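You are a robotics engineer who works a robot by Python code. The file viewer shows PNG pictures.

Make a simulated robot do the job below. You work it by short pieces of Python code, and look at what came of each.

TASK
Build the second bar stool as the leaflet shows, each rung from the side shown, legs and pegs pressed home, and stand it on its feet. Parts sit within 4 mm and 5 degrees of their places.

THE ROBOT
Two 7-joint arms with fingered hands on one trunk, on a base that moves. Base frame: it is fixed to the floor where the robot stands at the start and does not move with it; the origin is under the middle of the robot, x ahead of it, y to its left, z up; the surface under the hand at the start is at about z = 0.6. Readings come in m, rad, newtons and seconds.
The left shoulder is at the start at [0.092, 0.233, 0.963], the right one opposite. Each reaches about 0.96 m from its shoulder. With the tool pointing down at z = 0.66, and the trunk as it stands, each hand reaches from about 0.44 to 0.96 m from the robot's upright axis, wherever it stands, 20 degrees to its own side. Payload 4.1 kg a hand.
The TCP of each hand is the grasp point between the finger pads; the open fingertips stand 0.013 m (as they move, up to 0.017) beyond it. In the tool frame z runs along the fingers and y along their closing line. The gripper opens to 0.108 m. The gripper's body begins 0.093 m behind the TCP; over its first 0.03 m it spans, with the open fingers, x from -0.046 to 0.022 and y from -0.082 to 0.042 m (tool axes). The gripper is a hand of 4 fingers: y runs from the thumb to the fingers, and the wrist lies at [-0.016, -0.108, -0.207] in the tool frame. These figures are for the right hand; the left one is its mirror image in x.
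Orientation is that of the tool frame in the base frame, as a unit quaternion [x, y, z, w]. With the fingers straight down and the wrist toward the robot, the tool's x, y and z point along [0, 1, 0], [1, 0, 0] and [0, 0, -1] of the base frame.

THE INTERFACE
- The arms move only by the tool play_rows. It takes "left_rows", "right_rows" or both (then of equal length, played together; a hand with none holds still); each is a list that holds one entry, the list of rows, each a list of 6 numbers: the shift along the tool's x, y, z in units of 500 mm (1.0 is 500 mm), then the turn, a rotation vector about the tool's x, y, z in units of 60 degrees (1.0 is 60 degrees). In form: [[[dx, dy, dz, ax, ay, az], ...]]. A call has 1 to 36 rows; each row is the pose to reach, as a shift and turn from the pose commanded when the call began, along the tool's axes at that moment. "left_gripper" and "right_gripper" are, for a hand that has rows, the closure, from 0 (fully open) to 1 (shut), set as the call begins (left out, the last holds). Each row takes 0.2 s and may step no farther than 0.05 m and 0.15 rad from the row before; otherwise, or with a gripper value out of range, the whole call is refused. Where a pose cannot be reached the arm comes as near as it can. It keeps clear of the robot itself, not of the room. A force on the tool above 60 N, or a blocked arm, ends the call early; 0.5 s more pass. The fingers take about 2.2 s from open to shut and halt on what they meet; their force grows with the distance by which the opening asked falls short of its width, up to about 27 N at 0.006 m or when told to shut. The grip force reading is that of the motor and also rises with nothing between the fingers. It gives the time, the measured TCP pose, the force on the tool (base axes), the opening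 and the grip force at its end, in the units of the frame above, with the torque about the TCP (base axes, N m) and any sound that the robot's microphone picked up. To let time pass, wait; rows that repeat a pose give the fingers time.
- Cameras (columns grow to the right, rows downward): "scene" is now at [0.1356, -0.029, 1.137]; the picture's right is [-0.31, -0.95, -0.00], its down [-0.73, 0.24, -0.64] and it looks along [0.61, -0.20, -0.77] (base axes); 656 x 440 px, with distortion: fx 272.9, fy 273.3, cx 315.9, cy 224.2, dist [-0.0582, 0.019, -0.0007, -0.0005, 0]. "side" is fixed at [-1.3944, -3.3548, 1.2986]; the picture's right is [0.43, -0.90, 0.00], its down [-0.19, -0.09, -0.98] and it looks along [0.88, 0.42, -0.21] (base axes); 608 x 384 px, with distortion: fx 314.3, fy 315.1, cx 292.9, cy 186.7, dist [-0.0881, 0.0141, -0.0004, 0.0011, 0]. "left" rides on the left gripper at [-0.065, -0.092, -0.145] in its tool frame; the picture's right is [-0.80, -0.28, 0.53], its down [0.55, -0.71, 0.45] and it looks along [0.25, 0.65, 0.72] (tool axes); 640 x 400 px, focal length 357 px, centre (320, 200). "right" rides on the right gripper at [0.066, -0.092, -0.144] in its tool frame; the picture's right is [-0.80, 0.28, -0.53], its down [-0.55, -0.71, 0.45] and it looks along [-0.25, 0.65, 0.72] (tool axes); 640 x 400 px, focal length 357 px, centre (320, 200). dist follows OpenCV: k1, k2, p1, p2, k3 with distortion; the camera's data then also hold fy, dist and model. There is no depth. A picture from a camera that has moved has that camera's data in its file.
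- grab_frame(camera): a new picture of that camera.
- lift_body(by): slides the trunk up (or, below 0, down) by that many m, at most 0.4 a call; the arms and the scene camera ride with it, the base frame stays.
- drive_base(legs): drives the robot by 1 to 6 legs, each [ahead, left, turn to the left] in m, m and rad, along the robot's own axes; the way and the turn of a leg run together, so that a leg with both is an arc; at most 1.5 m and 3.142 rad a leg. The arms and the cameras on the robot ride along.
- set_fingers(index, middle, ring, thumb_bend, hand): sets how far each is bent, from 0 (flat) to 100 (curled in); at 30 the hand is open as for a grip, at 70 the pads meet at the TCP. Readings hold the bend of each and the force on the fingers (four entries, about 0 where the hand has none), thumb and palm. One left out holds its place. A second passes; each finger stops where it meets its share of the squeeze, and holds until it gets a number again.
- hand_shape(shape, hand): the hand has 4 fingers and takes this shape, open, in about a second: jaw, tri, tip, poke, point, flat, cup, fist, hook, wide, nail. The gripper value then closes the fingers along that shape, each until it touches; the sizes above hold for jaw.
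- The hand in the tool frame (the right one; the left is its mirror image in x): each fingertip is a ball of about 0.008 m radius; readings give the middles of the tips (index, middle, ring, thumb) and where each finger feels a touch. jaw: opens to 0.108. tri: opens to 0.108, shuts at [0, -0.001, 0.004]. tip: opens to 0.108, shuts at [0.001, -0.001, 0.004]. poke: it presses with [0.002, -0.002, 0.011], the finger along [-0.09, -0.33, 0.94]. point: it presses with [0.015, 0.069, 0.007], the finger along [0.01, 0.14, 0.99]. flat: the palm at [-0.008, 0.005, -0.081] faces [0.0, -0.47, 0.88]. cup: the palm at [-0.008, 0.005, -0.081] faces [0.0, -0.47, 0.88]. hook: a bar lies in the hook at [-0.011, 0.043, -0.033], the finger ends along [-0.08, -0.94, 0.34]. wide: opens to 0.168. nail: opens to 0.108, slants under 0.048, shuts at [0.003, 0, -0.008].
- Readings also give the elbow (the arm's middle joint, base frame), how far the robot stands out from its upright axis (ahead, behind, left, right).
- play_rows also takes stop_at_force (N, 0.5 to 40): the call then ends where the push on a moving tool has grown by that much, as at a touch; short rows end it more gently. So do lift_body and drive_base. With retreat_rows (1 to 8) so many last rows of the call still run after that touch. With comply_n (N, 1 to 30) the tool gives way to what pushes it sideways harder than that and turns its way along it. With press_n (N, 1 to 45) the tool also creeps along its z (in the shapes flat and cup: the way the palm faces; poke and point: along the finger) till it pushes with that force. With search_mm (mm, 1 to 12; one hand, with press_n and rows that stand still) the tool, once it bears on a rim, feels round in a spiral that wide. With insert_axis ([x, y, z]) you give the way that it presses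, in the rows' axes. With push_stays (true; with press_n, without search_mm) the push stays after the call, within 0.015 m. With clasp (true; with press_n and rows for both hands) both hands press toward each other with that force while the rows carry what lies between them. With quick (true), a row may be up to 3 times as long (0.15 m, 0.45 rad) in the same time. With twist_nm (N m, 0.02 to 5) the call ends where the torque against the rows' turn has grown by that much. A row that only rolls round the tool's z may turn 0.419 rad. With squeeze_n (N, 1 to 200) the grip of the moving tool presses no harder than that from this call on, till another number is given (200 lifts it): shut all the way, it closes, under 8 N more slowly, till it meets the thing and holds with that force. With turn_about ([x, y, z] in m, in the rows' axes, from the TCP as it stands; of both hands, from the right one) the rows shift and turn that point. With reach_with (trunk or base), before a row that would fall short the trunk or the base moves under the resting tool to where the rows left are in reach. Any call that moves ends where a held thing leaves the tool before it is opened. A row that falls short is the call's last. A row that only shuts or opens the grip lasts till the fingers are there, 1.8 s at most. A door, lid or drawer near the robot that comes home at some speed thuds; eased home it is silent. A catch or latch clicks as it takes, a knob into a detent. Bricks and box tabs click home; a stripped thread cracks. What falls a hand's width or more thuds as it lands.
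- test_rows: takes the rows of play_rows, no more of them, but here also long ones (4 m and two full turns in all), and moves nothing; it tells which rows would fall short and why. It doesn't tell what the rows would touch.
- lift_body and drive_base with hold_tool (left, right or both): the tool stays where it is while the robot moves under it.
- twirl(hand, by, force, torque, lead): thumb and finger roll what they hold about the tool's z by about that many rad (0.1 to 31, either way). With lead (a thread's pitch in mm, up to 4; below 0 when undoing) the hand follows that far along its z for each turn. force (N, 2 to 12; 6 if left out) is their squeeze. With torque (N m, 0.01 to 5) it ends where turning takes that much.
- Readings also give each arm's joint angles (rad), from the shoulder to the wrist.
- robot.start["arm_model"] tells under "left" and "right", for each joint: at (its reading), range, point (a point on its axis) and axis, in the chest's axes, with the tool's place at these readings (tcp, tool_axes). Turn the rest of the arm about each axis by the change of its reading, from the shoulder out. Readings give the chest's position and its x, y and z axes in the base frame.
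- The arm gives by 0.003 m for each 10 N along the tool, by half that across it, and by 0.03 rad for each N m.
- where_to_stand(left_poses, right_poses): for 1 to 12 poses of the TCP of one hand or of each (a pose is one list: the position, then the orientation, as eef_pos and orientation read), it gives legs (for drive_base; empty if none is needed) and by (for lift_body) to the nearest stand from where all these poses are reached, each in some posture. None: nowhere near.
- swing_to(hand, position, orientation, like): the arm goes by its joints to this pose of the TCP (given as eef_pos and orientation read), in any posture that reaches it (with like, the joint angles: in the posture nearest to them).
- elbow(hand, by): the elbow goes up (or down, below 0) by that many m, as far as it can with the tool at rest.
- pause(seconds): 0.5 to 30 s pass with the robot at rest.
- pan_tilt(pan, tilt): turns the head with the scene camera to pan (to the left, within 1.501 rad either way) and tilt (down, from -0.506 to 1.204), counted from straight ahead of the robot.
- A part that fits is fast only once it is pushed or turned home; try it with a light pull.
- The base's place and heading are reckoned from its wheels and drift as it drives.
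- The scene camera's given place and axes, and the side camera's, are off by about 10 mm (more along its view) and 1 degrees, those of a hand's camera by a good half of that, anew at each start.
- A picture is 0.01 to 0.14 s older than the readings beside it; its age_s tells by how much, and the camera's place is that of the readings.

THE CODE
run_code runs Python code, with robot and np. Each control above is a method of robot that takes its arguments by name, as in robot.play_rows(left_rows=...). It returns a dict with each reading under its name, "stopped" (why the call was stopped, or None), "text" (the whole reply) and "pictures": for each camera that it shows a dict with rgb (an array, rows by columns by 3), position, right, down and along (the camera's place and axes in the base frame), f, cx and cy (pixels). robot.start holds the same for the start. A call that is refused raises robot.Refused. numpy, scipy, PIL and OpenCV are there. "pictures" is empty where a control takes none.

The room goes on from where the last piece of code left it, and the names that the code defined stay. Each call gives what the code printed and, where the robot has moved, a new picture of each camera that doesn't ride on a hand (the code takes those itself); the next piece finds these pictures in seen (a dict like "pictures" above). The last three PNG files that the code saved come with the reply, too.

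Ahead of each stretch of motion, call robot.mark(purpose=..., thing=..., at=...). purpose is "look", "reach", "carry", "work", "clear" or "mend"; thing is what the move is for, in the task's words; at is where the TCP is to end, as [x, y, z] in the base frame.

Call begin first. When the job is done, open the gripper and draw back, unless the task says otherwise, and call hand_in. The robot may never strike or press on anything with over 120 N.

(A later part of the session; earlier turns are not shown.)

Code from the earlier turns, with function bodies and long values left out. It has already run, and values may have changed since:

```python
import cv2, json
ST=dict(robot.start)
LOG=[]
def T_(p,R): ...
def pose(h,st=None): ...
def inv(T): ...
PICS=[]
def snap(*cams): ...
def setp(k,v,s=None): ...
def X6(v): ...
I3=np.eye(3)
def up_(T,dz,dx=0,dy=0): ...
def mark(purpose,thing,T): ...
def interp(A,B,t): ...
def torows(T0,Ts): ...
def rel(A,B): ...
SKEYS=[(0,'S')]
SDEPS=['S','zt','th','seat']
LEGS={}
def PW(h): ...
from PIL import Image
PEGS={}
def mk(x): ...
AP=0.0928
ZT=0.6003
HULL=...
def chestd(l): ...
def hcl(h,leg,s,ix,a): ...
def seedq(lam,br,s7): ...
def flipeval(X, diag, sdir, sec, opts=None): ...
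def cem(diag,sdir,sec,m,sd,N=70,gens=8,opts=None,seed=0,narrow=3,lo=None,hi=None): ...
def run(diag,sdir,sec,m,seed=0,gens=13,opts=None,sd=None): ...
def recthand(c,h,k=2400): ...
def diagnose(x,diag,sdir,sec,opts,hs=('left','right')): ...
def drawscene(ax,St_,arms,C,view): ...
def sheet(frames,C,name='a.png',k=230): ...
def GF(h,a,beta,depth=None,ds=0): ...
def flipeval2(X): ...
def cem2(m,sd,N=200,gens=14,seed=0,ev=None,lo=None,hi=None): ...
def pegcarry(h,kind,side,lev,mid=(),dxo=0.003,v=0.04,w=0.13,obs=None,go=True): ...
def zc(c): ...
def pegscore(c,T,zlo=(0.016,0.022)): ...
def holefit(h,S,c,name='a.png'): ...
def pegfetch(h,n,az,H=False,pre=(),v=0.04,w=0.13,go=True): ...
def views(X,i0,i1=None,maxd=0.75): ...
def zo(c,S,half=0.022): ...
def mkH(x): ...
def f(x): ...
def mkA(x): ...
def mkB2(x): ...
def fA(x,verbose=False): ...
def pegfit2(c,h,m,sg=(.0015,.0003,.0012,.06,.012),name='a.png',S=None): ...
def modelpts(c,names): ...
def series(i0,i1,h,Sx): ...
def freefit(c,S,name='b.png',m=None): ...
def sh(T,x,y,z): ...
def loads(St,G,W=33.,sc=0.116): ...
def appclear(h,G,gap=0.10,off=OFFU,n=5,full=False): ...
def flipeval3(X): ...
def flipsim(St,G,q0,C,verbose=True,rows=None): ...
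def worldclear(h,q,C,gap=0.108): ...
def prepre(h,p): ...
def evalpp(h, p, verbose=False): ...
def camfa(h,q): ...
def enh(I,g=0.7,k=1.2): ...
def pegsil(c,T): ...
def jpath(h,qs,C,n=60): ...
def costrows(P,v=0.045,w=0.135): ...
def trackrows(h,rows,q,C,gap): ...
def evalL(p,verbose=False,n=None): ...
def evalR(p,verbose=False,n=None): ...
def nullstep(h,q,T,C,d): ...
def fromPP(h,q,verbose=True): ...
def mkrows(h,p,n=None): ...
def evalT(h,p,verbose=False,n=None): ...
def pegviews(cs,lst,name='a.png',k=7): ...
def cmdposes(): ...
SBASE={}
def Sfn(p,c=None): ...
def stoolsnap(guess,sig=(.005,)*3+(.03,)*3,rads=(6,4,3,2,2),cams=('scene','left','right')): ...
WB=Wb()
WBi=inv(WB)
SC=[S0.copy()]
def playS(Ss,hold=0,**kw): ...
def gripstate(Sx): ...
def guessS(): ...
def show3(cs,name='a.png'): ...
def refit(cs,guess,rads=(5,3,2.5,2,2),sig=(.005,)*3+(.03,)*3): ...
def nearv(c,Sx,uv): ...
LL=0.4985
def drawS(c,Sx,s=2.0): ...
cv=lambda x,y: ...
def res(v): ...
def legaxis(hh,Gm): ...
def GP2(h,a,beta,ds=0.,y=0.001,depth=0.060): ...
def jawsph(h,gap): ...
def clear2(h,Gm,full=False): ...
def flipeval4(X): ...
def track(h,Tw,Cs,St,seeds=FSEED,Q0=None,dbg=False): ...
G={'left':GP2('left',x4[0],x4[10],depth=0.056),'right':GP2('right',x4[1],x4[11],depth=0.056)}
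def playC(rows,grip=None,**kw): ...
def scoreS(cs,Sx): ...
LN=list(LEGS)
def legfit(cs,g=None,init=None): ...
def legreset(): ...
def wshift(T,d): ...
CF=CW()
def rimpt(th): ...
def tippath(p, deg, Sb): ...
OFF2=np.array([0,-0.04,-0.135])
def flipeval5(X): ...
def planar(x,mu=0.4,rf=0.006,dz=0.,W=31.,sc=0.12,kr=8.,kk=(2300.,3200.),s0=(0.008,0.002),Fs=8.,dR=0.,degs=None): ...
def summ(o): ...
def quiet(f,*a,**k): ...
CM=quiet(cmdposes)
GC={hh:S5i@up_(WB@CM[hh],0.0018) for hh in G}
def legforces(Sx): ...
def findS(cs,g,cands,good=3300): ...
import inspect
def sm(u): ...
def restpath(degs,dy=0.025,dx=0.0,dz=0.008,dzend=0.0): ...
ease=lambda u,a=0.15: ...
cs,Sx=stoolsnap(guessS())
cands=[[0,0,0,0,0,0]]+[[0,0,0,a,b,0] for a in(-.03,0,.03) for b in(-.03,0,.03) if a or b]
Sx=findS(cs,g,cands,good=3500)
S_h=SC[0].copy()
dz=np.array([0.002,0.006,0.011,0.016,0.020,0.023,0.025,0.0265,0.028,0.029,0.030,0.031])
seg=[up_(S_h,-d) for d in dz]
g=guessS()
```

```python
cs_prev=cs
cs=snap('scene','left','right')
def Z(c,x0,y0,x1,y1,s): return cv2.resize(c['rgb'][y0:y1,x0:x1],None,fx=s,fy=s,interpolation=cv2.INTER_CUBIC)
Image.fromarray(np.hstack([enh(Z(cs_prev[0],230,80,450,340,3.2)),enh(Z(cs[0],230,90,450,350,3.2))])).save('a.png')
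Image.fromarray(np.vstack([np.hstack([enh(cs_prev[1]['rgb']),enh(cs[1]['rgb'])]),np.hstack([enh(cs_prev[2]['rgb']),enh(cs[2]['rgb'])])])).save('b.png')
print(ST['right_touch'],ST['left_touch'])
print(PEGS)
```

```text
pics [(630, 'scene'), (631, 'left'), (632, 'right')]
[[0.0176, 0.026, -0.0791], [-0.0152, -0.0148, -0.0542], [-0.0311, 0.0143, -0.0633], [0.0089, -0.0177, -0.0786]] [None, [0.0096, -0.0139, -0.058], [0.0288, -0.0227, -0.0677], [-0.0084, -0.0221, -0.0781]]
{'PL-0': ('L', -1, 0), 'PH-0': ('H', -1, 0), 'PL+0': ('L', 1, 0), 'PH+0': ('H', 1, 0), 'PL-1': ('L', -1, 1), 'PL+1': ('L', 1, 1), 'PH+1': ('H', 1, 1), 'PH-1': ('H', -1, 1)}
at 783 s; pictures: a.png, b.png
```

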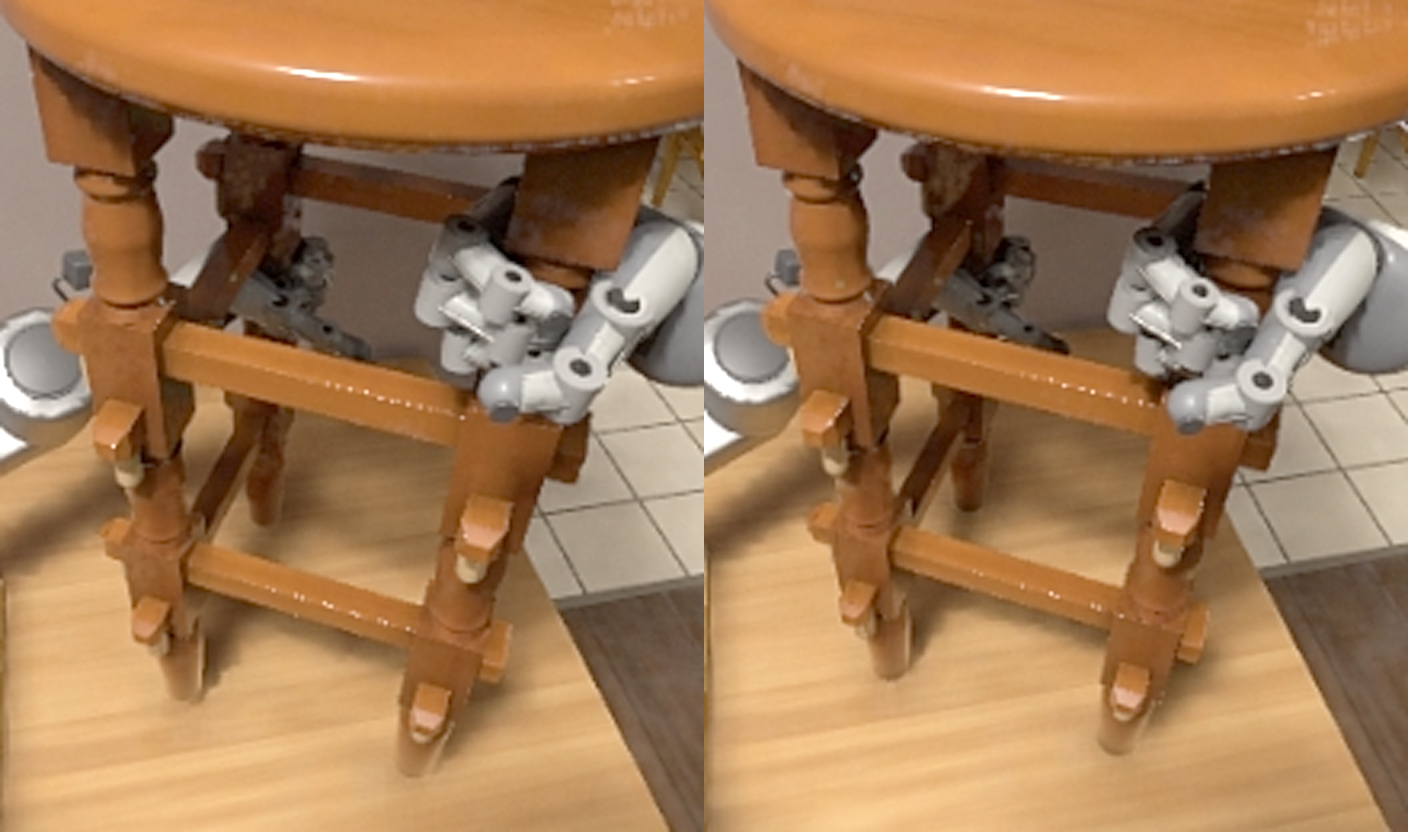

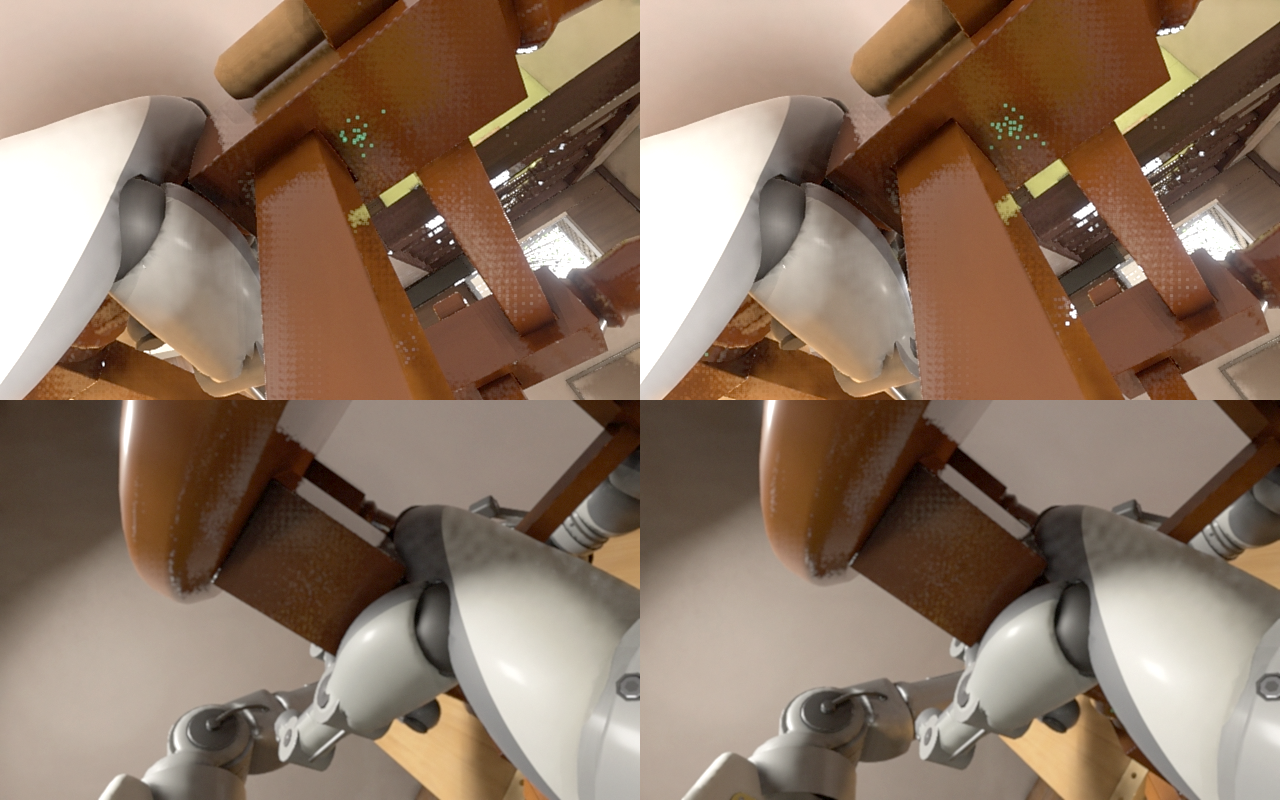

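```python
k='S%d'%len(PICS); 
g=guessS(); g2=up_(g,-0.006)
SBASE[k]=g2.copy(); setp(k,np.zeros(6),(.005,)*3+(.03,)*3); SKEYS.append((len(PICS),k)); SDEPS.append(k)
cs=snap('scene','left','right')
cands=[[0,0,0,0,0,0]]+[[0,0,0,a,b,0] for a in(-.025,0,.025) for b in(-.025,0,.025) if a or b]+[[a,b,0,0,0,0] for a in(-.006,.006) for b in(-.006,.006)]
res=[]
for d in cands:
    s,Sx_,t=scoreS(cs,g2@T_([0,0,.172],I3)@X6(np.array(d,float))@T_([0,0,-.172],I3)); res.append((s,Sx_,t))
    print(round(s),t,'tilt %.2f'%np.degrees(np.arccos(Sx_[2,2])),Sx_[:3,3].round(4),[ round((Sx_@np.array([a*AP,b*AP,LL,1]))[2]-ZT,4) for a in(1,-1) for b in(1,-1)])
```

```text
pics [(633, 'scene'), (634, 'left'), (635, 'right')]
2214 median resid 0.42 px 1262 tilt 178.26 [ 0.2173 -1.2254  1.1012] [np.float64(-0.0001), np.float64(-0.0003), np.float64(0.0055), np.float64(0.0054)]
1411 median resid 0.64 px 1115 tilt 177.15 [ 0.2137 -1.2251  1.1024] [np.float64(0.0007), np.float64(-0.0013), np.float64(0.0097), np.float64(0.0077)]
1975 median resid 0.45 px 1185 tilt 178.20 [ 0.2167 -1.2264  1.1018] [np.float64(0.0009), np.float64(-0.0002), np.float64(0.0066), np.float64(0.0055)]
1543 median resid 0.60 px 1157 tilt 179.34 [ 0.2208 -1.2302  1.1006] [np.float64(0.0025), np.float64(0.0005), np.float64(0.0031), np.float64(0.0011)]
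2046 median resid 0.46 px 1248 tilt 178.11 [ 0.2167 -1.2259  1.1019] [np.float64(0.0006), np.float64(-0.0), np.float64(0.0067), np.float64(0.0061)]
1917 median resid 0.50 px 1246 tilt 179.14 [ 0.221  -1.2258  1.1005] [np.float64(0.0), np.float64(0.0009), np.float64(0.0026), np.float64(0.0036)]
1817 median resid 0.51 px 1199 tilt 178.04 [ 0.2172 -1.225   1.1009] [np.float64(-0.001), np.float64(-0.0006), np.float64(0.0054), np.float64(0.0057)]
2153 median resid 0.45 px 1292 tilt 178.63 [ 0.2196 -1.2231  1.1013] [np.float64(-0.0002), np.float64(0.0013), np.float64(0.0039), np.float64(0.0054)]
2032 median resid 0.47 px 1260 tilt 178.94 [ 0.2219 -1.2236  1.1006] [np.float64(-0.0005), np.float64(0.0013), np.float64(0.0025), np.float64(0.0043)]
1486 median resid 0.56 px 1055 tilt 178.53 [ 0.2207 -1.233   1.1004] [np.float64(0.0004), np.float64(-0.0013), np.float64(0.0048), np.float64(0.0031)]
1006 median resid 0.75 px 905 tilt 178.52 [ 0.2264 -1.2249  1.0997] [np.float64(-0.0009), np.float64(-0.0016), np.float64(0.0038), np.float64(0.0031)]
1720 median resid 0.49 px 1101 tilt 178.44 [ 0.213  -1.2277  1.1014] [np.float64(0.0007), np.float64(-0.0001), np.float64(0.0057), np.float64(0.0049)]
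1205 median resid 0.66 px 976 tilt 178.63 [ 0.22   -1.218   1.1012] [np.float64(-0.0003), np.float64(0.0012), np.float64(0.0039), np.float64(0.0053)]
at 783 s; pictures: none, as the robot has not moved
```

```python
Sx=max(res,key=lambda r:r[0])[1]; Sx=refit(cs,Sx,rads=(2.5,2,2))
print('tilt %.2f'%np.degrees(np.arccos(Sx[2,2])))
out=legfit(cs,Sx); legreset(); Sx=refit(cs,Sx,rads=(2.5,2,2))
zz=lambda c,x0,y0,x1,y1,s: cv2.resize(c['rgb'][y0:y1,x0:x1],None,fx=s,fy=s,interpolation=cv2.INTER_CUBIC)
def gam(I,g=0.45): return (255*(I/255.)**g).astype(np.uint8)
Image.fromarray(np.hstack([gam(zz(cs_prev[2],190,0,410,230,3.2)),gam(zz(cs[2],190,0,410,230,3.2))])).save('a.png')
im=drawS(cs[0],Sx,3.0); im=np.array(im); Image.fromarray(im[60:1050,600:1550]).save('b.png')
print(LN,LEGS)
```

```text
median resid 0.32 px 1259
tilt 178.36
median resid 0.22 px 805
   L+1+1 dz 0.9 ± 1.7 tilt [-0.1 -0.1]
   L+1-1 dz 0.5 ± 1.7 tilt [-0.1  0. ]
   L-1+1 dz -0.5 ± 1.7 tilt [ 0.  -0.1]
   L-1-1 dz -2.0 ± 1.8 tilt [0.3 0. ]
median resid 0.32 px 1244
['L+1+1', 'L+1-1', 'L-1+1', 'L-1-1'] {'L+1+1': (1, 1), 'L+1-1': (1, -1), 'L-1+1': (-1, 1), 'L-1-1': (-1, -1)}
at 783 s; pictures: a.png, b.png
```

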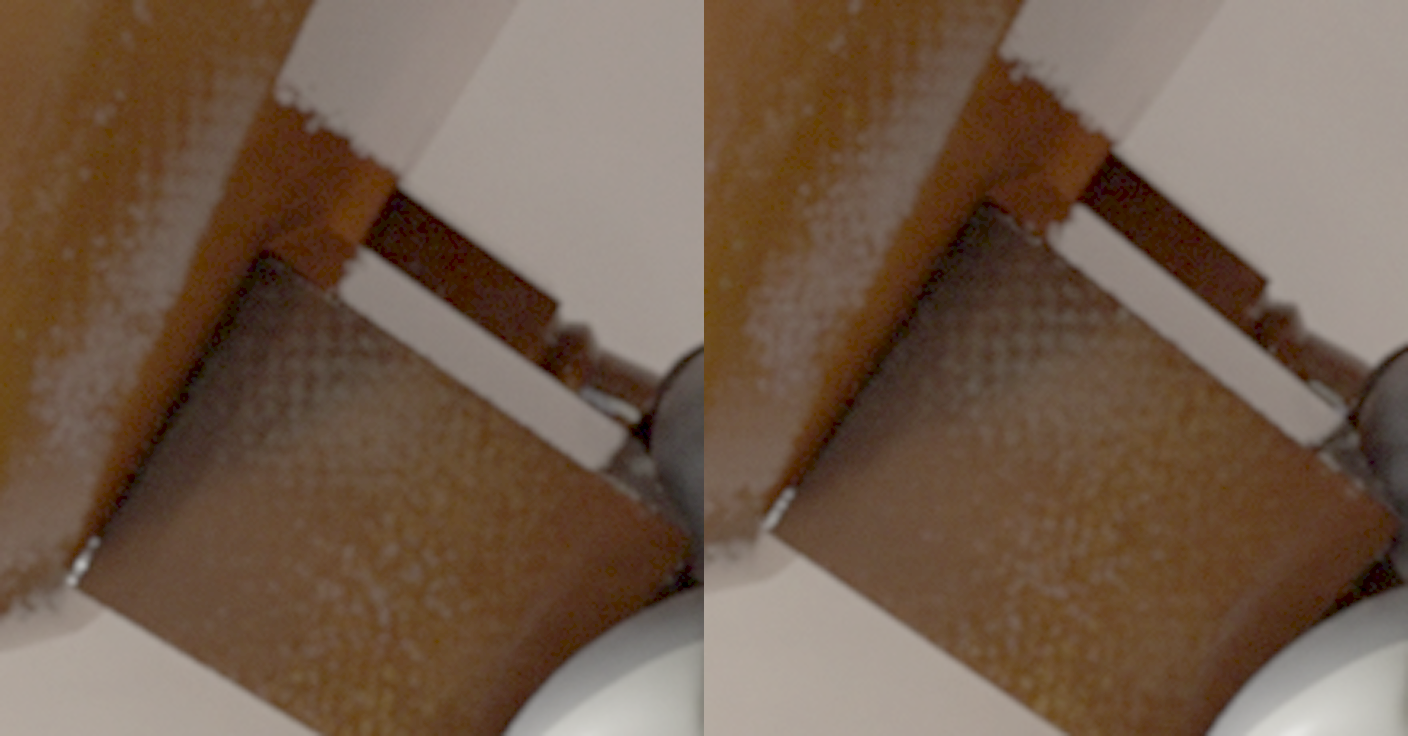

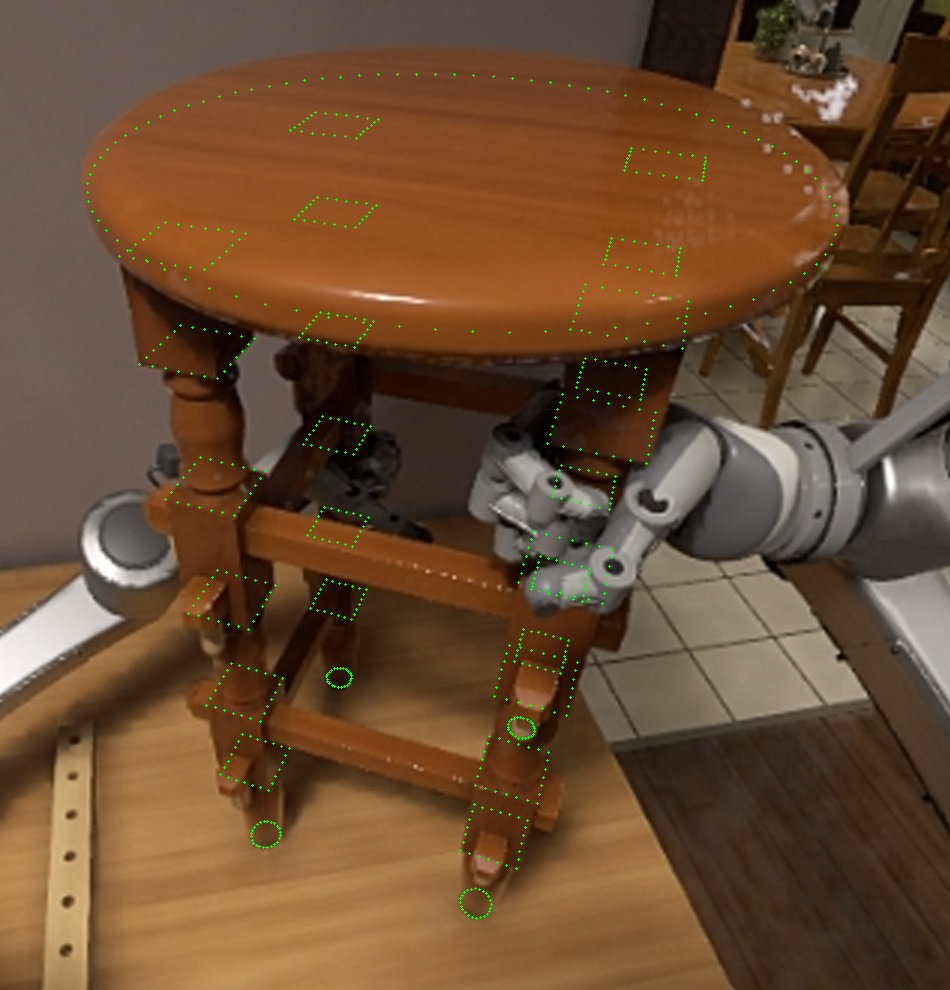

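```python
from scipy.spatial.transform import Rotation as Rot_
GM={hh:inv(Sx)@PW(hh) for hh in G}
z=Sx[:3,2]; ax=np.cross(z,[0,0,-1.]); Rr=Rot_.from_rotvec(ax/np.linalg.norm(ax)*np.arcsin(np.linalg.norm(ax))).as_matrix()
piv=(Sx@np.array([AP,-AP,LL,1]))[:3]
Mv=T_(piv-Rr@piv,Rr); Sup=Mv@Sx
print('feet',[ (Sup@np.array([a*AP,b*AP,LL,1]))[:3].round(4) for a in(1,-1) for b in(1,-1)])
tg={hh:WBi@Sup@GM[hh] for hh in G}
for hh in G: print(hh,'world shift from commanded',((WB@tg[hh])[:3,3]*1000-(WB@CM[hh])[:3,3]*1000).round(1),rel(CM[hh],tg[hh])[3:])
# measured poses carry a small steady offset against commanded ones when unloaded; keep it simple
us=[0.15,0.4,0.65,0.87,1,1,1,1]
rows={hh:[interp(CM[hh],tg[hh],u_) for u_ in us] for hh in G}
mark('carry','stool: settle it on all four feet',WB@tg['right'])
r=playC(rows)
legforces(Sup)
```

```text
feet [array([ 0.1978, -1.1038,  0.6001]), array([ 0.1031, -1.2635,  0.6001]), array([ 0.3574, -1.1985,  0.6001]), array([ 0.2627, -1.3582,  0.6001])]
left world shift from commanded [ 7.6 -2.9 -5.4] [ 0.41  0.05 -1.54]
right world shift from commanded [13.7 -5.5  7.8] [1.16 0.78 0.06]
t 785.0 stopped: None base [-0.0479, -0.6305, -0.729] chest z 1.0176
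  left [0.5375, -0.9842, 0.8636] F [0.5, -1.2, 6.9] M [0.22, 0.07, 0.02] gap 0.0556 grip 17.8 ff [0.1, 5.2, 14.0, 0.0, 1.0, 14.5] q [0.421, 0.74, -0.436, 1.663, -1.262, 0.264, -2.621]
  right [0.2848, -0.861, 1.033] F [1.8, -1.2, -1.9] M [0.35, 0.0, 0.05] gap 0.0325 grip 17.7 ff [2.9, 6.6, 8.0, 0.1, 8.3, 9.1] q [0.784, 0.422, -0.501, 1.787, -0.918, 1.127, -2.559]
['left_mean force: [0.51, -0.6, 9.52]', 'right_mean force: [2.61, -1.42, -4.34]', 'heard: snap']
   left hand on stool: along leg 9.5, forward -0.5, sideways 0.6 bend [94.0, 95.0, 99.0, 19.0]
   right hand on stool: along leg -4.3, forward -2.6, sideways 1.5 bend [90.0, 95.0, 96.0, 15.0]
   hands bear -5.2 N
at 785 s; pictures: scene, side
```

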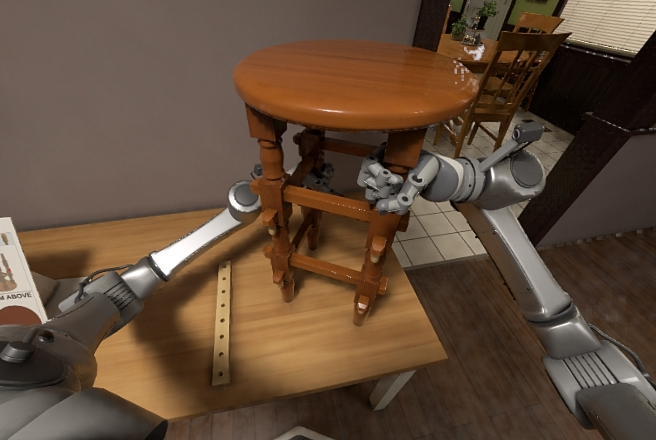

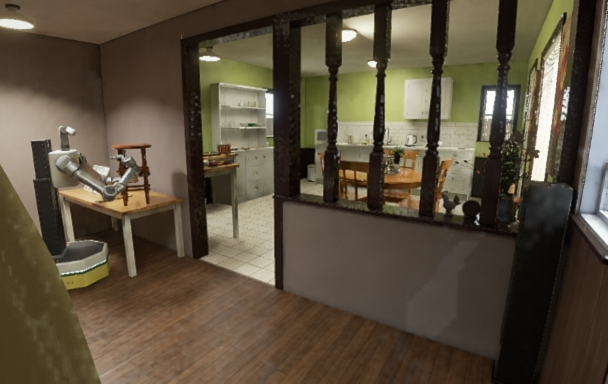

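```python
print(r['text'][-900:])
print(type(LOG),len(LOG))
import re
try:
    hs=[(i,re.findall(r'heard:[^\n]*',str(x))) for i,x in enumerate(LOG)]
    print([(i,h) for i,h in hs if h])
except Exception as e: print(e)
cs_prev2=cs
cs,Sx=stoolsnap(Sup); Sx=findS(cs,Sup,[[0,0,0,0,0,0],[0,0,0,.015,0,0],[0,0,0,-.015,0,0],[0,0,0,0,.015,0],[0,0,0,0,-.015,0]],good=3000)
print('tilt %.2f'%np.degrees(np.arccos(Sx[2,2])),[ (Sx@np.array([a*AP,b*AP,LL,1]))[:3].round(4) for a in(1,-1) for b in(1,-1)])
gripstate(Sx)
for hh in G:
    Gm=inv(Sx)@PW(hh); D=clear2(hh,Gm,True); print(hh,clear2(hh,Gm)); print(D.min(1).round(3))
```

```text
on\': [-0.0427, -0.6316, 1.0174], \'chest axes\': [[0.7446, -0.6675, -0.0059], [0.6675, 0.7446, -0.0018], [0.0056, -0.0026, 1.0]], \'head pan, tilt\': [0.302, 0.752], \'heard\': \'pop\', \'stops so far\': 1}']), (292, ['heard: snap\\nstops so far: 1", \'time\': 763.4, \'left_eef_pos\': [0.3462, -0.7875, 0.8742], \'left_orientation\': [-0.311, 0.639, -0.31, -0.631], \'left_ft_force\': [-1.8, -2.4, 7.3], \'left_mean force\': [-1.72, -1.48, 7.06], \'left_moment\': [0.53, -0.53, -0.05], \'left_finger_gap\': 0.054, \'left_gripper_force\': 11.1, \'left_shape\': \'fingers\', \'left_bend\': [94.0, 95.0, 99.0, 14.0], \'left_finger forces\': [0.0, 4.9, 10.7, 0.0, 2.0, 5.7], \'left_fingertips\': [[-0.0131, -0.0245, -0.0495], [0.0099, -0.0183, -0.0536], [0.0279, -0.0282, -0.0672], [0.0086, -0.069, -0.0014]], \'left_touch\': [None, [0.0106, -0.0154, -0.0576], [0.0309, 0.0122, -0.0664], [-0.0086, -0.023, -0.0765]], \'left_joint angles\': [0.766, 1.323, -1.203, 1.969, -0.206, 1.309, -0.393], \'left_elbow\': [0.526, -0.3629, 0.9696], \'right_eef_pos\': [0.556, -0.9721, 0.7013], \'right_orientation\': [-0.021, 0.729, 0.011, 0.684], \'right_ft_force\': [1.9, -0.5, 8.2], \'right_mean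 force\': [2.65, -0.91, 8.93], \'right_moment\': [-0.33, 0.7, 0.05], \'right_finger_gap\': 0.0324, \'right_gripper_force\': 9.9, \'right_shape\': \'fingers\', \'right_bend\': [90.0, 94.0, 94.0, 14.0], \'right_finger forces\': [0.1, 4.8, 8.3, 0.0, 6.2, 0.0], \'right_fingertips\': [[0.0039, -0.0181, -0.0413], [-0.0124, -0.0184, -0.0516], [-0.0239, -0.0261, -0.0547], [-0.0031, -0.0324, 0.0031]], \'right_touch\': [None, [-0.0132, -0.0149, -0.0529], [-0.0313, 0.0133, -0.0607], [0.0088, -0.0192, -0.0744]], \'right_joint angles\': [0.695, 0.251, -0.838, 1.096, -0.789, 0.682, -0.14], \'right_elbow\': [0.0193, -1.0668, 0.7423], "left joints allow a turn about the tool\'s z of": [5.585, -2.443], "right joints allow a turn about the tool\'s z of": [1.396, -1.047], \'trunk travel left (down, up)\': [-0.525, 0.415], \'robot x, y, heading\': [-0.0479, -0.6304, -0.729], \'stands out\': [0.717, 0.289, 0.656, 0.365], \'chest position\': [-0.0472, -0.6298, 1.0172], \'chest axes\': [[0.7447, -0.6674, -0.0027], [0.6674, 0.7447, -0.0009], [0.0026, -0.0011, 1.0]], \'head pan, tilt\': [0.302, 0.752], \'heard\': \'snap\', \'stops so far\': 1}']), (297, ['heard: pop\\nstops so far: 1", \'time\': 783.3, \'left_eef_pos\': [0.5301, -0.977, 0.8665], \'left_orientation\': [0.627, 0.333, -0.601, 0.366], \'left_ft_force\': [1.4, -0.5, 1.6], \'left_mean force\': [0.02, 0.26, 1.41], \'left_moment\': [-0.14, 0.22, -0.07], \'left_finger_gap\': 0.0556, \'left_gripper_force\': 17.4, \'left_shape\': \'fingers\', \'left_bend\': [94.0, 95.0, 99.0, 19.0], \'left_finger forces\': [0.0, 4.7, 13.5, 0.1, 1.0, 15.6], \'left_fingertips\': [[-0.0131, -0.0245, -0.0495], [0.0088, -0.0166, -0.0532], [0.0276, -0.0278, -0.0679], [0.009, -0.0731, -0.0035]], \'left_touch\': [None, [0.0096, -0.0139, -0.058], [0.0288, -0.0227,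 -0.0677], [-0.0084, -0.0221, -0.0781]], \'left_joint angles\': [0.394, 0.726, -0.417, 1.689, -1.262, 0.253, -2.655], \'left_elbow\': [0.4461, -0.4388, 0.7632], \'right_eef_pos\': [0.2747, -0.8529, 1.0297], \'right_orientation\': [0.387, 0.596, 0.419, -0.565], \'right_ft_force\': [11.0, 1.0, 12.4], \'right_mean force\': [10.64, 0.79, 13.62], \'right_moment\': [-0.41, -0.5, 0.67], \'right_finger_gap\': 0.0324, \'right_gripper_force\': 19.8, \'right_shape\': \'fingers\', \'right_bend\': [90.0, 95.0, 96.0, 15.0], \'right_finger forces\': [1.7, 5.6, 12.4, 0.0, 7.1, 12.5], \'right_fingertips\': [[0.0039, -0.0181, -0.0413], [-0.0114, -0.0165, -0.054], [-0.0236, -0.0271, -0.0597], [-0.0032, -0.0318, 0.0024]], \'right_touch\': [[0.0176, 0.026, -0.0791], [-0.0152, -0.0148, -0.0542], [-0.0311, 0.0143, -0.0633], [0.0089, -0.0177, -0.0786]], \'right_joint angles\': [0.777, 0.438, -0.504, 1.833, -0.942, 1.117, -2.56], \'right_elbow\': [-0.0057, -1.1393, 0.7923], "left joints allow a turn about the tool\'s z of": [0.175, 0.0], "right joints allow a turn about the tool\'s z of": [2.793, -0.524], \'trunk travel left (down, up)\': [-0.525, 0.415], \'robot x, y, heading\': [-0.048, -0.6304, -0.729], \'stands out\': [0.693, 0.289, 0.558, 0.424], \'chest position\': [-0.0448, -0.6301, 1.0179], \'chest axes\': [[0.7447, -0.6674, -0.0041], [0.6674, 0.7447, -0.0021], [0.0044, -0.0012, 1.0]], \'head pan, tilt\': [0.302, 0.752], \'heard\': \'pop\', \'stops so far\': 1}']), (298, ['heard: snap\\nstops so far: 1", \'time\': 785.0, \'left_eef_pos\': [0.5375, -0.9842, 0.8636], \'left_orientation\': [0.626, 0.342, -0.604, 0.355], \'left_ft_force\': [0.5, -1.2, 6.9], \'left_mean force\': [0.51, -0.6, 9.52], \'left_moment\': [0.22, 0.07, 0.02], \'left_finger_gap\': 0.0556, \'left_gripper_force\': 17.8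, \'left_shape\': \'fingers\', \'left_bend\': [94.0, 95.0, 99.0, 19.0], \'left_finger forces\': [0.1, 5.2, 14.0, 0.0, 1.0, 14.5], \'left_fingertips\': [[-0.0131, -0.0245, -0.0495], [0.0088, -0.0166, -0.0532], [0.0276, -0.0278, -0.0679], [0.009, -0.0731, -0.0035]], \'left_touch\': [None, [0.0084, -0.0143, -0.058], [0.0283, -0.0225, -0.0681], [-0.0096, -0.0224, -0.0779]], \'left_joint angles\': [0.421, 0.74, -0.436, 1.663, -1.262, 0.264, -2.621], \'left_elbow\': [0.451, -0.4401, 0.7691], \'right_eef_pos\': [0.2848, -0.861, 1.033], \'right_orientation\': [0.381, 0.582, 0.423, -0.58], \'right_ft_force\': [1.8, -1.2, -1.9], \'right_mean force\': [2.61, -1.42, -4.34], \'right_moment\': [0.35, 0.0, 0.05], \'right_finger_gap\': 0.0325, \'right_gripper_force\': 17.7, \'right_shape\': \'fingers\', \'right_bend\': [90.0, 95.0, 96.0, 15.0], \'right_finger forces\': [2.9, 6.6, 8.0, 0.1, 8.3, 9.1], \'right_fingertips\': [[0.0039, -0.0181, -0.0413], [-0.0134, -0.0172, -0.0526], [-0.0236, -0.0271, -0.0597], [-0.0027, -0.032, 0.0028]], \'right_touch\': [[0.0176, 0.0263, -0.0793], [-0.0152, -0.0157, -0.0536], [-0.0315, 0.0123, -0.0621], [0.0092, -0.0186, -0.078]], \'right_joint angles\': [0.784, 0.422, -0.501, 1.787, -0.918, 1.127, -2.559], \'right_elbow\': [-0.0003, -1.1318, 0.7919], "left joints allow a turn about the tool\'s z of": [0.175, -6.283], "right joints allow a turn about the tool\'s z of": [2.618, -0.524], \'trunk travel left (down, up)\': [-0.525, 0.415], \'robot x, y, heading\': [-0.0479, -0.6305, -0.729], \'stands out\': [0.701, 0.289, 0.56, 0.418], \'chest position\': [-0.0451, -0.6317, 1.0176], \'chest axes\': [[0.7447, -0.6674, -0.0039], [0.6674, 0.7447, -0.0006], [0.0033, -0.0021, 1.0]], \'head pan, tilt\': [0.302, 0.752], \'heard\': \'snap\', \'stops so far\': 1}'])]
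pics [(636, 'scene'), (637, 'left'), (638, 'right')]
median resid 0.29 px 1412
  best 3214 median resid 0.29 px 1414
median resid 0.29 px 1412
tilt 179.92 [array([ 0.1978, -1.104 ,  0.6001]), array([ 0.1029, -1.2635,  0.6   ]), array([ 0.3573, -1.1988,  0.5998]), array([ 0.2625, -1.3584,  0.5997])]
   left leg in tool [ 22.8  -5.8 -72.8] turn [0.27 0.37 0.01] tips y [-0.0245, -0.0166, -0.0278, -0.0731] touch [None, [0.0084, -0.0143, -0.058], [0.0283, -0.0225, -0.0681], [-0.0096, -0.0224, -0.0779]]
   right leg in tool [-19.8  -1.9 -70.8] turn [ 0.19  0.78 -0.15] tips y [-0.0181, -0.0172, -0.0271, -0.032] touch [[0.0176, 0.0263, -0.0793], [-0.0152, -0.0157, -0.0536], [-0.0315, 0.0123, -0.0621], [0.0092, -0.0186, -0.078]]
left (np.float64(-0.00038604091607091426), np.float64(0.016706417868001724))
[[ 0.141  0.008 -0.     0.012  0.017]
 [ 0.141  0.013  0.016  0.01   0.017]
 [ 0.143  0.008  0.013  0.02   0.02 ]
 [ 0.148  0.017  0.019  0.02   0.026]
 [ 0.156  0.01   0.014  0.017  0.033]
 [ 0.166  0.015  0.021  0.027  0.028]
 [ 0.178  0.034  0.036  0.041  0.033]]
right (np.float64(-0.0008151044053143763), np.float64(0.0889751287232032))
[[ 0.036  0.007 -0.001  0.025  0.089]
 [ 0.041  0.009  0.015  0.03   0.097]
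 [ 0.042  0.012  0.014  0.036  0.103]
 [ 0.043  0.011  0.014  0.038  0.105]
 [ 0.044  0.005  0.011  0.042  0.107]
 [ 0.045  0.02   0.021  0.051  0.114]
 [ 0.046  0.037  0.039  0.052  0.124]]
at 785 s; pictures: none, as the robot has not moved
```

```python
hs=[(i,x.get('time'),x.get('heard')) for i,x in enumerate(LOG) if isinstance(x,dict) and x.get('heard')]
if not hs: hs=[(i,re.findall(r"'heard': '([^']*)'",str(x))) for i,x in enumerate(LOG)]; hs=[h for h in hs if h[1]]
print(hs)
qn={h:np.array(ST[h+'_joint angles']) for h in G}
for hh in G:
    print(hh,'tool axes in world',PW(hh)[:3,:3].round(2).T.tolist(),'TCP',PW(hh)[:3,3].round(3))
rowsW={hh:[PW(hh)@T_(np.array(OFF2)*a,I3) for a in np.linspace(0,1,8)] for hh in G}
L_,QQ=flipsim([Sx]*8,GC,qn,CF,rows=rowsW)
r=robot.test_rows(**{hh+'_rows':[torows(CM[hh],[WBi@T for T in rowsW[hh][1:]])] for hh in G}); print(r['text'][:300])
```

```text
[(19, 51.1, 'snap'), (25, 61.8, 'snap'), (46, 117.8, 'snap'), (51, 127.7, 'snap'), (115, 337.9, 'snap'), (133, 373.8, 'snap'), (136, 377.8, 'pop'), (144, 391.0, 'snap'), (152, 401.8, 'pop'), (154, 404.9, 'snap'), (162, 419.7, 'snap'), (172, 440.3, 'snap'), (231, 635.6, 'snap'), (242, 656.5, 'snap'), (255, 685.6, 'snap'), (273, 719.4, 'snap'), (291, 760.6, 'pop'), (292, 763.4, 'snap'), (297, 783.3, 'pop'), (298, 785.0, 'snap')]
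left tool axes in world [[0.03, 0.01, -1.0], [0.95, -0.32, 0.03], [-0.32, -0.95, -0.02]] TCP [ 0.339 -1.27   0.863]
right tool axes in world [[-0.02, -0.05, 1.0], [0.84, 0.54, 0.05], [-0.55, 0.84, 0.03]] TCP [ 0.066 -1.205  1.033]
left margin 0.16 err 0.0000 dq 0.05 arm-stool 0.038 env 0.094@7 body 0.189 cam-forearm 0.057 [ 0.15  0.81 -0.13  1.74 -1.04  0.51 -2.84]
right margin 0.25 err 0.0001 dq 0.06 arm-stool 0.050 env 0.184@0 body 0.138 cam-forearm 0.056 [ 0.84  0.52 -0.4   1.43 -0.74  1.44 -2.75]
l-r 0.177 stool-env -0.000 stool-chest 0.225
every row is in reach
left fingertips at the last pose, as now bent (base frame): [[0.577, -0.791, 0.878], [0.585, -0.792, 0.856], [0.584, -0.774, 0.837], [0.511, -0.806, 0.853]]
right fingertips at the last pose, as now bent (base frame): [[0.292, -1.046, 1.028], [0.298, -1.055, 1.011], [0.291, -1.
at 785 s; pictures: scene, side
```

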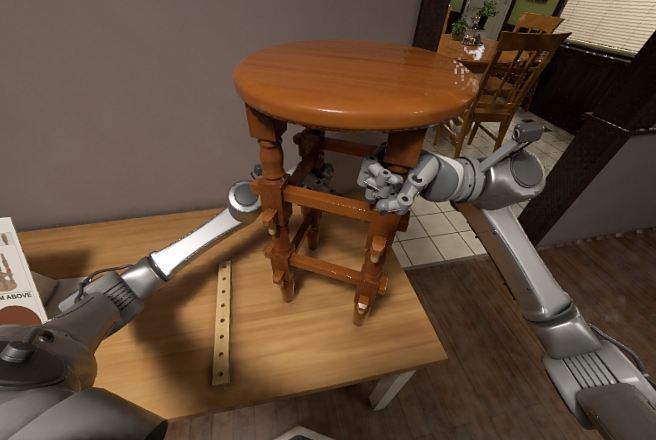

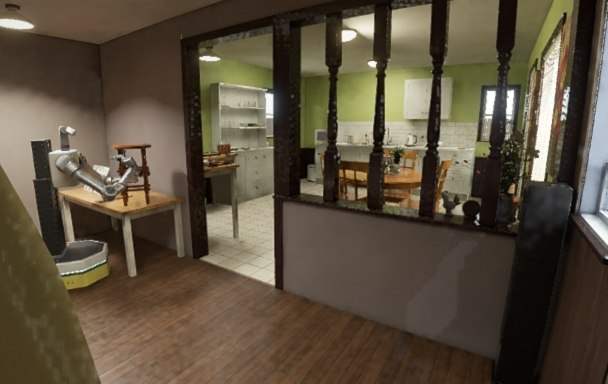

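```python
np.set_printoptions(linewidth=200,suppress=True)
for hh in G:
    Gc=inv(Sx)@WB@CM[hh]
    print(hh,'commanded vs measured',rel(CM[hh],pose(hh)))
    for dz in(0.004,0,-0.004,-0.008,-0.012):
        Gm=inv(Sx)@up_(WB@CM[hh],dz); D=clear2(hh,Gm,True).min(1); print('  dz',dz,'legs',D[:,1].round(3),D[:,2].round(3),'rungs',D[:,3].round(3),'pegs %.3f'%D[:,4].min())
for i in (19,25,46,51,292): print(i,{k:LOG[i][k] for k in LOG[i] if 'ft_force' in k or 'mean force' in k})
```

```text
left commanded vs measured [-3.18  1.22  1.21  0.21  0.2   0.07]
  dz 0.004 legs [0.007 0.013 0.008 0.017 0.009 0.015 0.034] [-0.     0.016  0.013  0.019  0.014  0.021  0.036] rungs [0.011 0.009 0.02  0.019 0.016 0.027 0.041] pegs 0.016
  dz 0 legs [0.011 0.016 0.01  0.018 0.012 0.017 0.036] [0.    0.016 0.015 0.021 0.015 0.022 0.038] rungs [0.015 0.013 0.023 0.022 0.02  0.03  0.044] pegs 0.020
  dz -0.004 legs [0.015 0.019 0.012 0.02  0.014 0.02  0.037] [0.    0.017 0.016 0.02  0.015 0.022 0.037] rungs [0.018 0.017 0.026 0.026 0.024 0.033 0.046] pegs 0.024
  dz -0.008 legs [0.016 0.022 0.015 0.022 0.018 0.022 0.039] [-0.     0.016  0.016  0.02   0.015  0.022  0.037] rungs [0.018 0.021 0.027 0.03  0.028 0.036 0.043] pegs 0.027
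  dz -0.012 legs [0.013 0.023 0.016 0.025 0.021 0.025 0.041] [-0.001  0.015  0.015  0.02   0.015  0.022  0.038] rungs [0.017 0.017 0.024 0.028 0.032 0.034 0.04 ] pegs 0.031
right commanded vs measured [ 1.94  0.78 -1.65  0.09  0.79 -0.28]
  dz 0.004 legs [0.004 0.007 0.011 0.01  0.002 0.018 0.035] [-0.002  0.014  0.012  0.014  0.01   0.02   0.037] rungs [0.029 0.034 0.039 0.041 0.045 0.054 0.055] pegs 0.092
  dz 0 legs [0.007 0.009 0.012 0.012 0.005 0.019 0.036] [-0.001  0.014  0.013  0.014  0.01   0.02   0.038] rungs [0.025 0.03  0.035 0.037 0.042 0.051 0.053] pegs 0.089
  dz -0.004 legs [0.011 0.012 0.013 0.014 0.007 0.021 0.037] [-0.     0.017  0.015  0.016  0.012  0.021  0.038] rungs [0.021 0.027 0.032 0.033 0.038 0.048 0.051] pegs 0.085
  dz -0.008 legs [0.012 0.015 0.016 0.016 0.011 0.023 0.039] [-0.001  0.018  0.016  0.015  0.012  0.021  0.037] rungs [0.018 0.024 0.028 0.029 0.035 0.045 0.049] pegs 0.082
  dz -0.012 legs [0.008 0.015 0.014 0.019 0.014 0.025 0.04 ] [-0.001  0.017  0.015  0.015  0.012  0.021  0.038] rungs [0.014 0.02  0.024 0.025 0.031 0.042 0.047] pegs 0.078
19 {'left_ft_force': [0.8, -1.0, -2.4], 'right_ft_force': [-0.6, -0.7, -3.5]}
25 {'left_ft_force': [-0.5, 0.4, 0.3], 'right_ft_force': [2.0, 0.3, 11.8]}
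46 {'left_ft_force': [3.6, -0.9, 1.2], 'right_ft_force': [0.0, -0.8, -2.7]}
51 {'left_ft_force': [0.2, 0.5, 0.3], 'right_ft_force': [-1.3, 1.8, 2.0]}
292 {'left_ft_force': [-1.8, -2.4, 7.3], 'left_mean force': [-1.72, -1.48, 7.06], 'right_ft_force': [1.9, -0.5, 8.2], 'right_mean force': [2.65, -0.91, 8.93]}
at 785 s; pictures: none, as the robot has not moved
```

```python
rows={'left':[CM['left'].copy() for i in range(12)],'right':[wshift(CM['right'],[0,0,-0.003*min(1,(i+1)/4)]) for i in range(12)]}
mark('clear','stool: let go of both legs',WB@rows['right'][-1])
r=playC(rows,{'left':0,'right':0})
for hh in G: print(hh,ST[hh+'_shape'],ST[hh+'_bend'],ST[hh+'_fingertips'],ST.get(hh+'_touch'))
```

```text
t 789.3 stopped: None base [-0.0479, -0.6304, -0.729] chest z 1.0176
  left [0.5365, -0.9834, 0.8612] F [-1.7, 1.3, -0.7] M [-0.02, 0.04, 0.13] gap 0.1081 grip 0.1 ff [0.0, 0.0, 0.0, 0.0, 3.0, 1.6] q [0.407, 0.721, -0.422, 1.658, -1.255, 0.269, -2.649]
  right [0.2835, -0.8593, 1.0284] F [1.4, 0.8, 1.3] M [-0.01, -0.02, 0.1] gap 0.1048 grip 0.1 ff [0.0, 0.0, 0.1, 0.0, 0.0, 1.7] q [0.784, 0.428, -0.504, 1.787, -0.927, 1.136, -2.564]
['left_mean force: [0.16, 0.93, -0.01]', 'right_mean force: [1.78, -1.03, 0.85]']
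left jaw [30.0, 30.0, 30.0, 30.0] [[-0.009, 0.0611, 0.0039], [0.0102, 0.062, 0.0052], [0.0279, 0.0619, 0.0008], [0.0078, -0.0617, 0.0026]] [None, None, None, [-0.0091, -0.0218, -0.076]]
right jaw [31.0, 30.0, 30.0, 32.0] [[0.0079, 0.058, 0.0052], [-0.0094, 0.0609, 0.004], [-0.0291, 0.0627, -0.0005], [-0.0063, -0.0611, 0.0021]] None
at 789 s; pictures: scene, side
```

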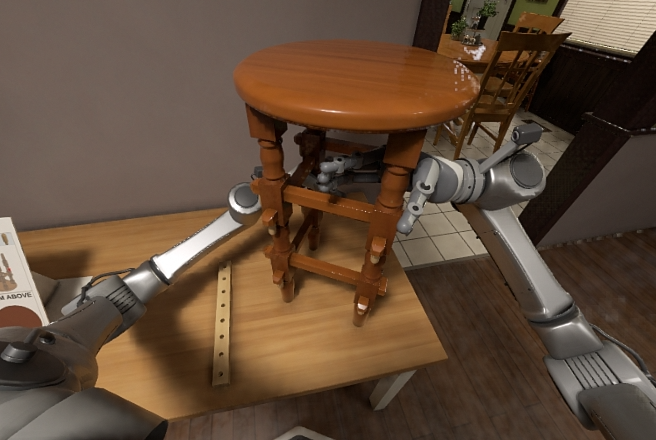

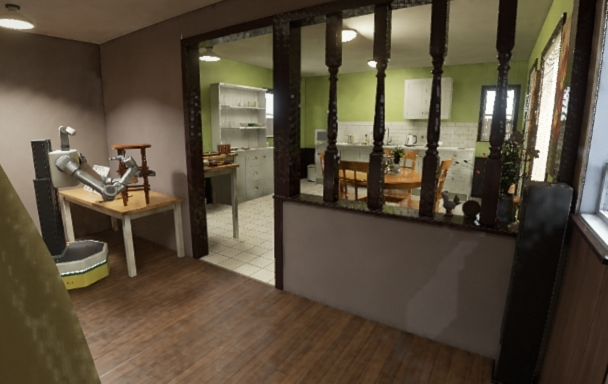

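```python
aa=ease(np.linspace(0,1,11)[1:],0.3)
rows={hh:[wshift(CM[hh]@T_(np.array(OFF2)*a,I3),[0,0,-0.005*min(1,a*4)]) for a in aa] for hh in G}
for hh in G: rows[hh].append(rows[hh][-1])
mark('clear','stool: draw both hands back',WB@rows['left'][-1])
r=playC(rows)
cs,Sx=stoolsnap(Sx); Sx=refit(cs,Sx,rads=(2.5,2,2))
print('tilt %.2f'%np.degrees(np.arccos(Sx[2,2])),[ (Sx@np.array([a*AP,b*AP,LL,1]))[:3].round(4) for a in(1,-1) for b in(1,-1)])
for i in(1,2): Image.fromarray(gam(cv2.resize(cs[i]['rgb'],None,fx=2,fy=2,interpolation=cv2.INTER_CUBIC),0.7)).save('h%d.png'%i)
```

```text
t 792.4 stopped: None base [-0.0479, -0.6304, -0.729] chest z 1.0186
  left [0.5715, -0.8478, 0.8558] F [0.9, 0.8, -0.2] M [-0.01, -0.01, 0.0] gap 0.1045 grip 0.1 ff [0.0, 0.0, 0.0, 0.1, 0.0, 0.1] q [0.127, 0.745, -0.08, 1.731, -1.091, 0.55, -2.84]
  right [0.2938, -1.001, 1.0194] F [0.6, -0.3, -0.1] M [0.02, -0.02, 0.0] gap 0.1048 grip 0.0 ff [0.0, 0.0, 0.1, 0.1, 0.1, 0.0] q [0.824, 0.517, -0.398, 1.452, -0.77, 1.442, -2.749]
[]
pics [(639, 'scene'), (640, 'left'), (641, 'right')]
median resid 0.33 px 1807
median resid 0.33 px 1794
tilt 179.97 [array([ 0.1982, -1.1043,  0.5999]), array([ 0.1017, -1.2628,  0.6   ]), array([ 0.3567, -1.2009,  0.6   ]), array([ 0.2601, -1.3594,  0.6   ])]
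at 792 s; pictures: scene, side, h1.png, h2.png
```

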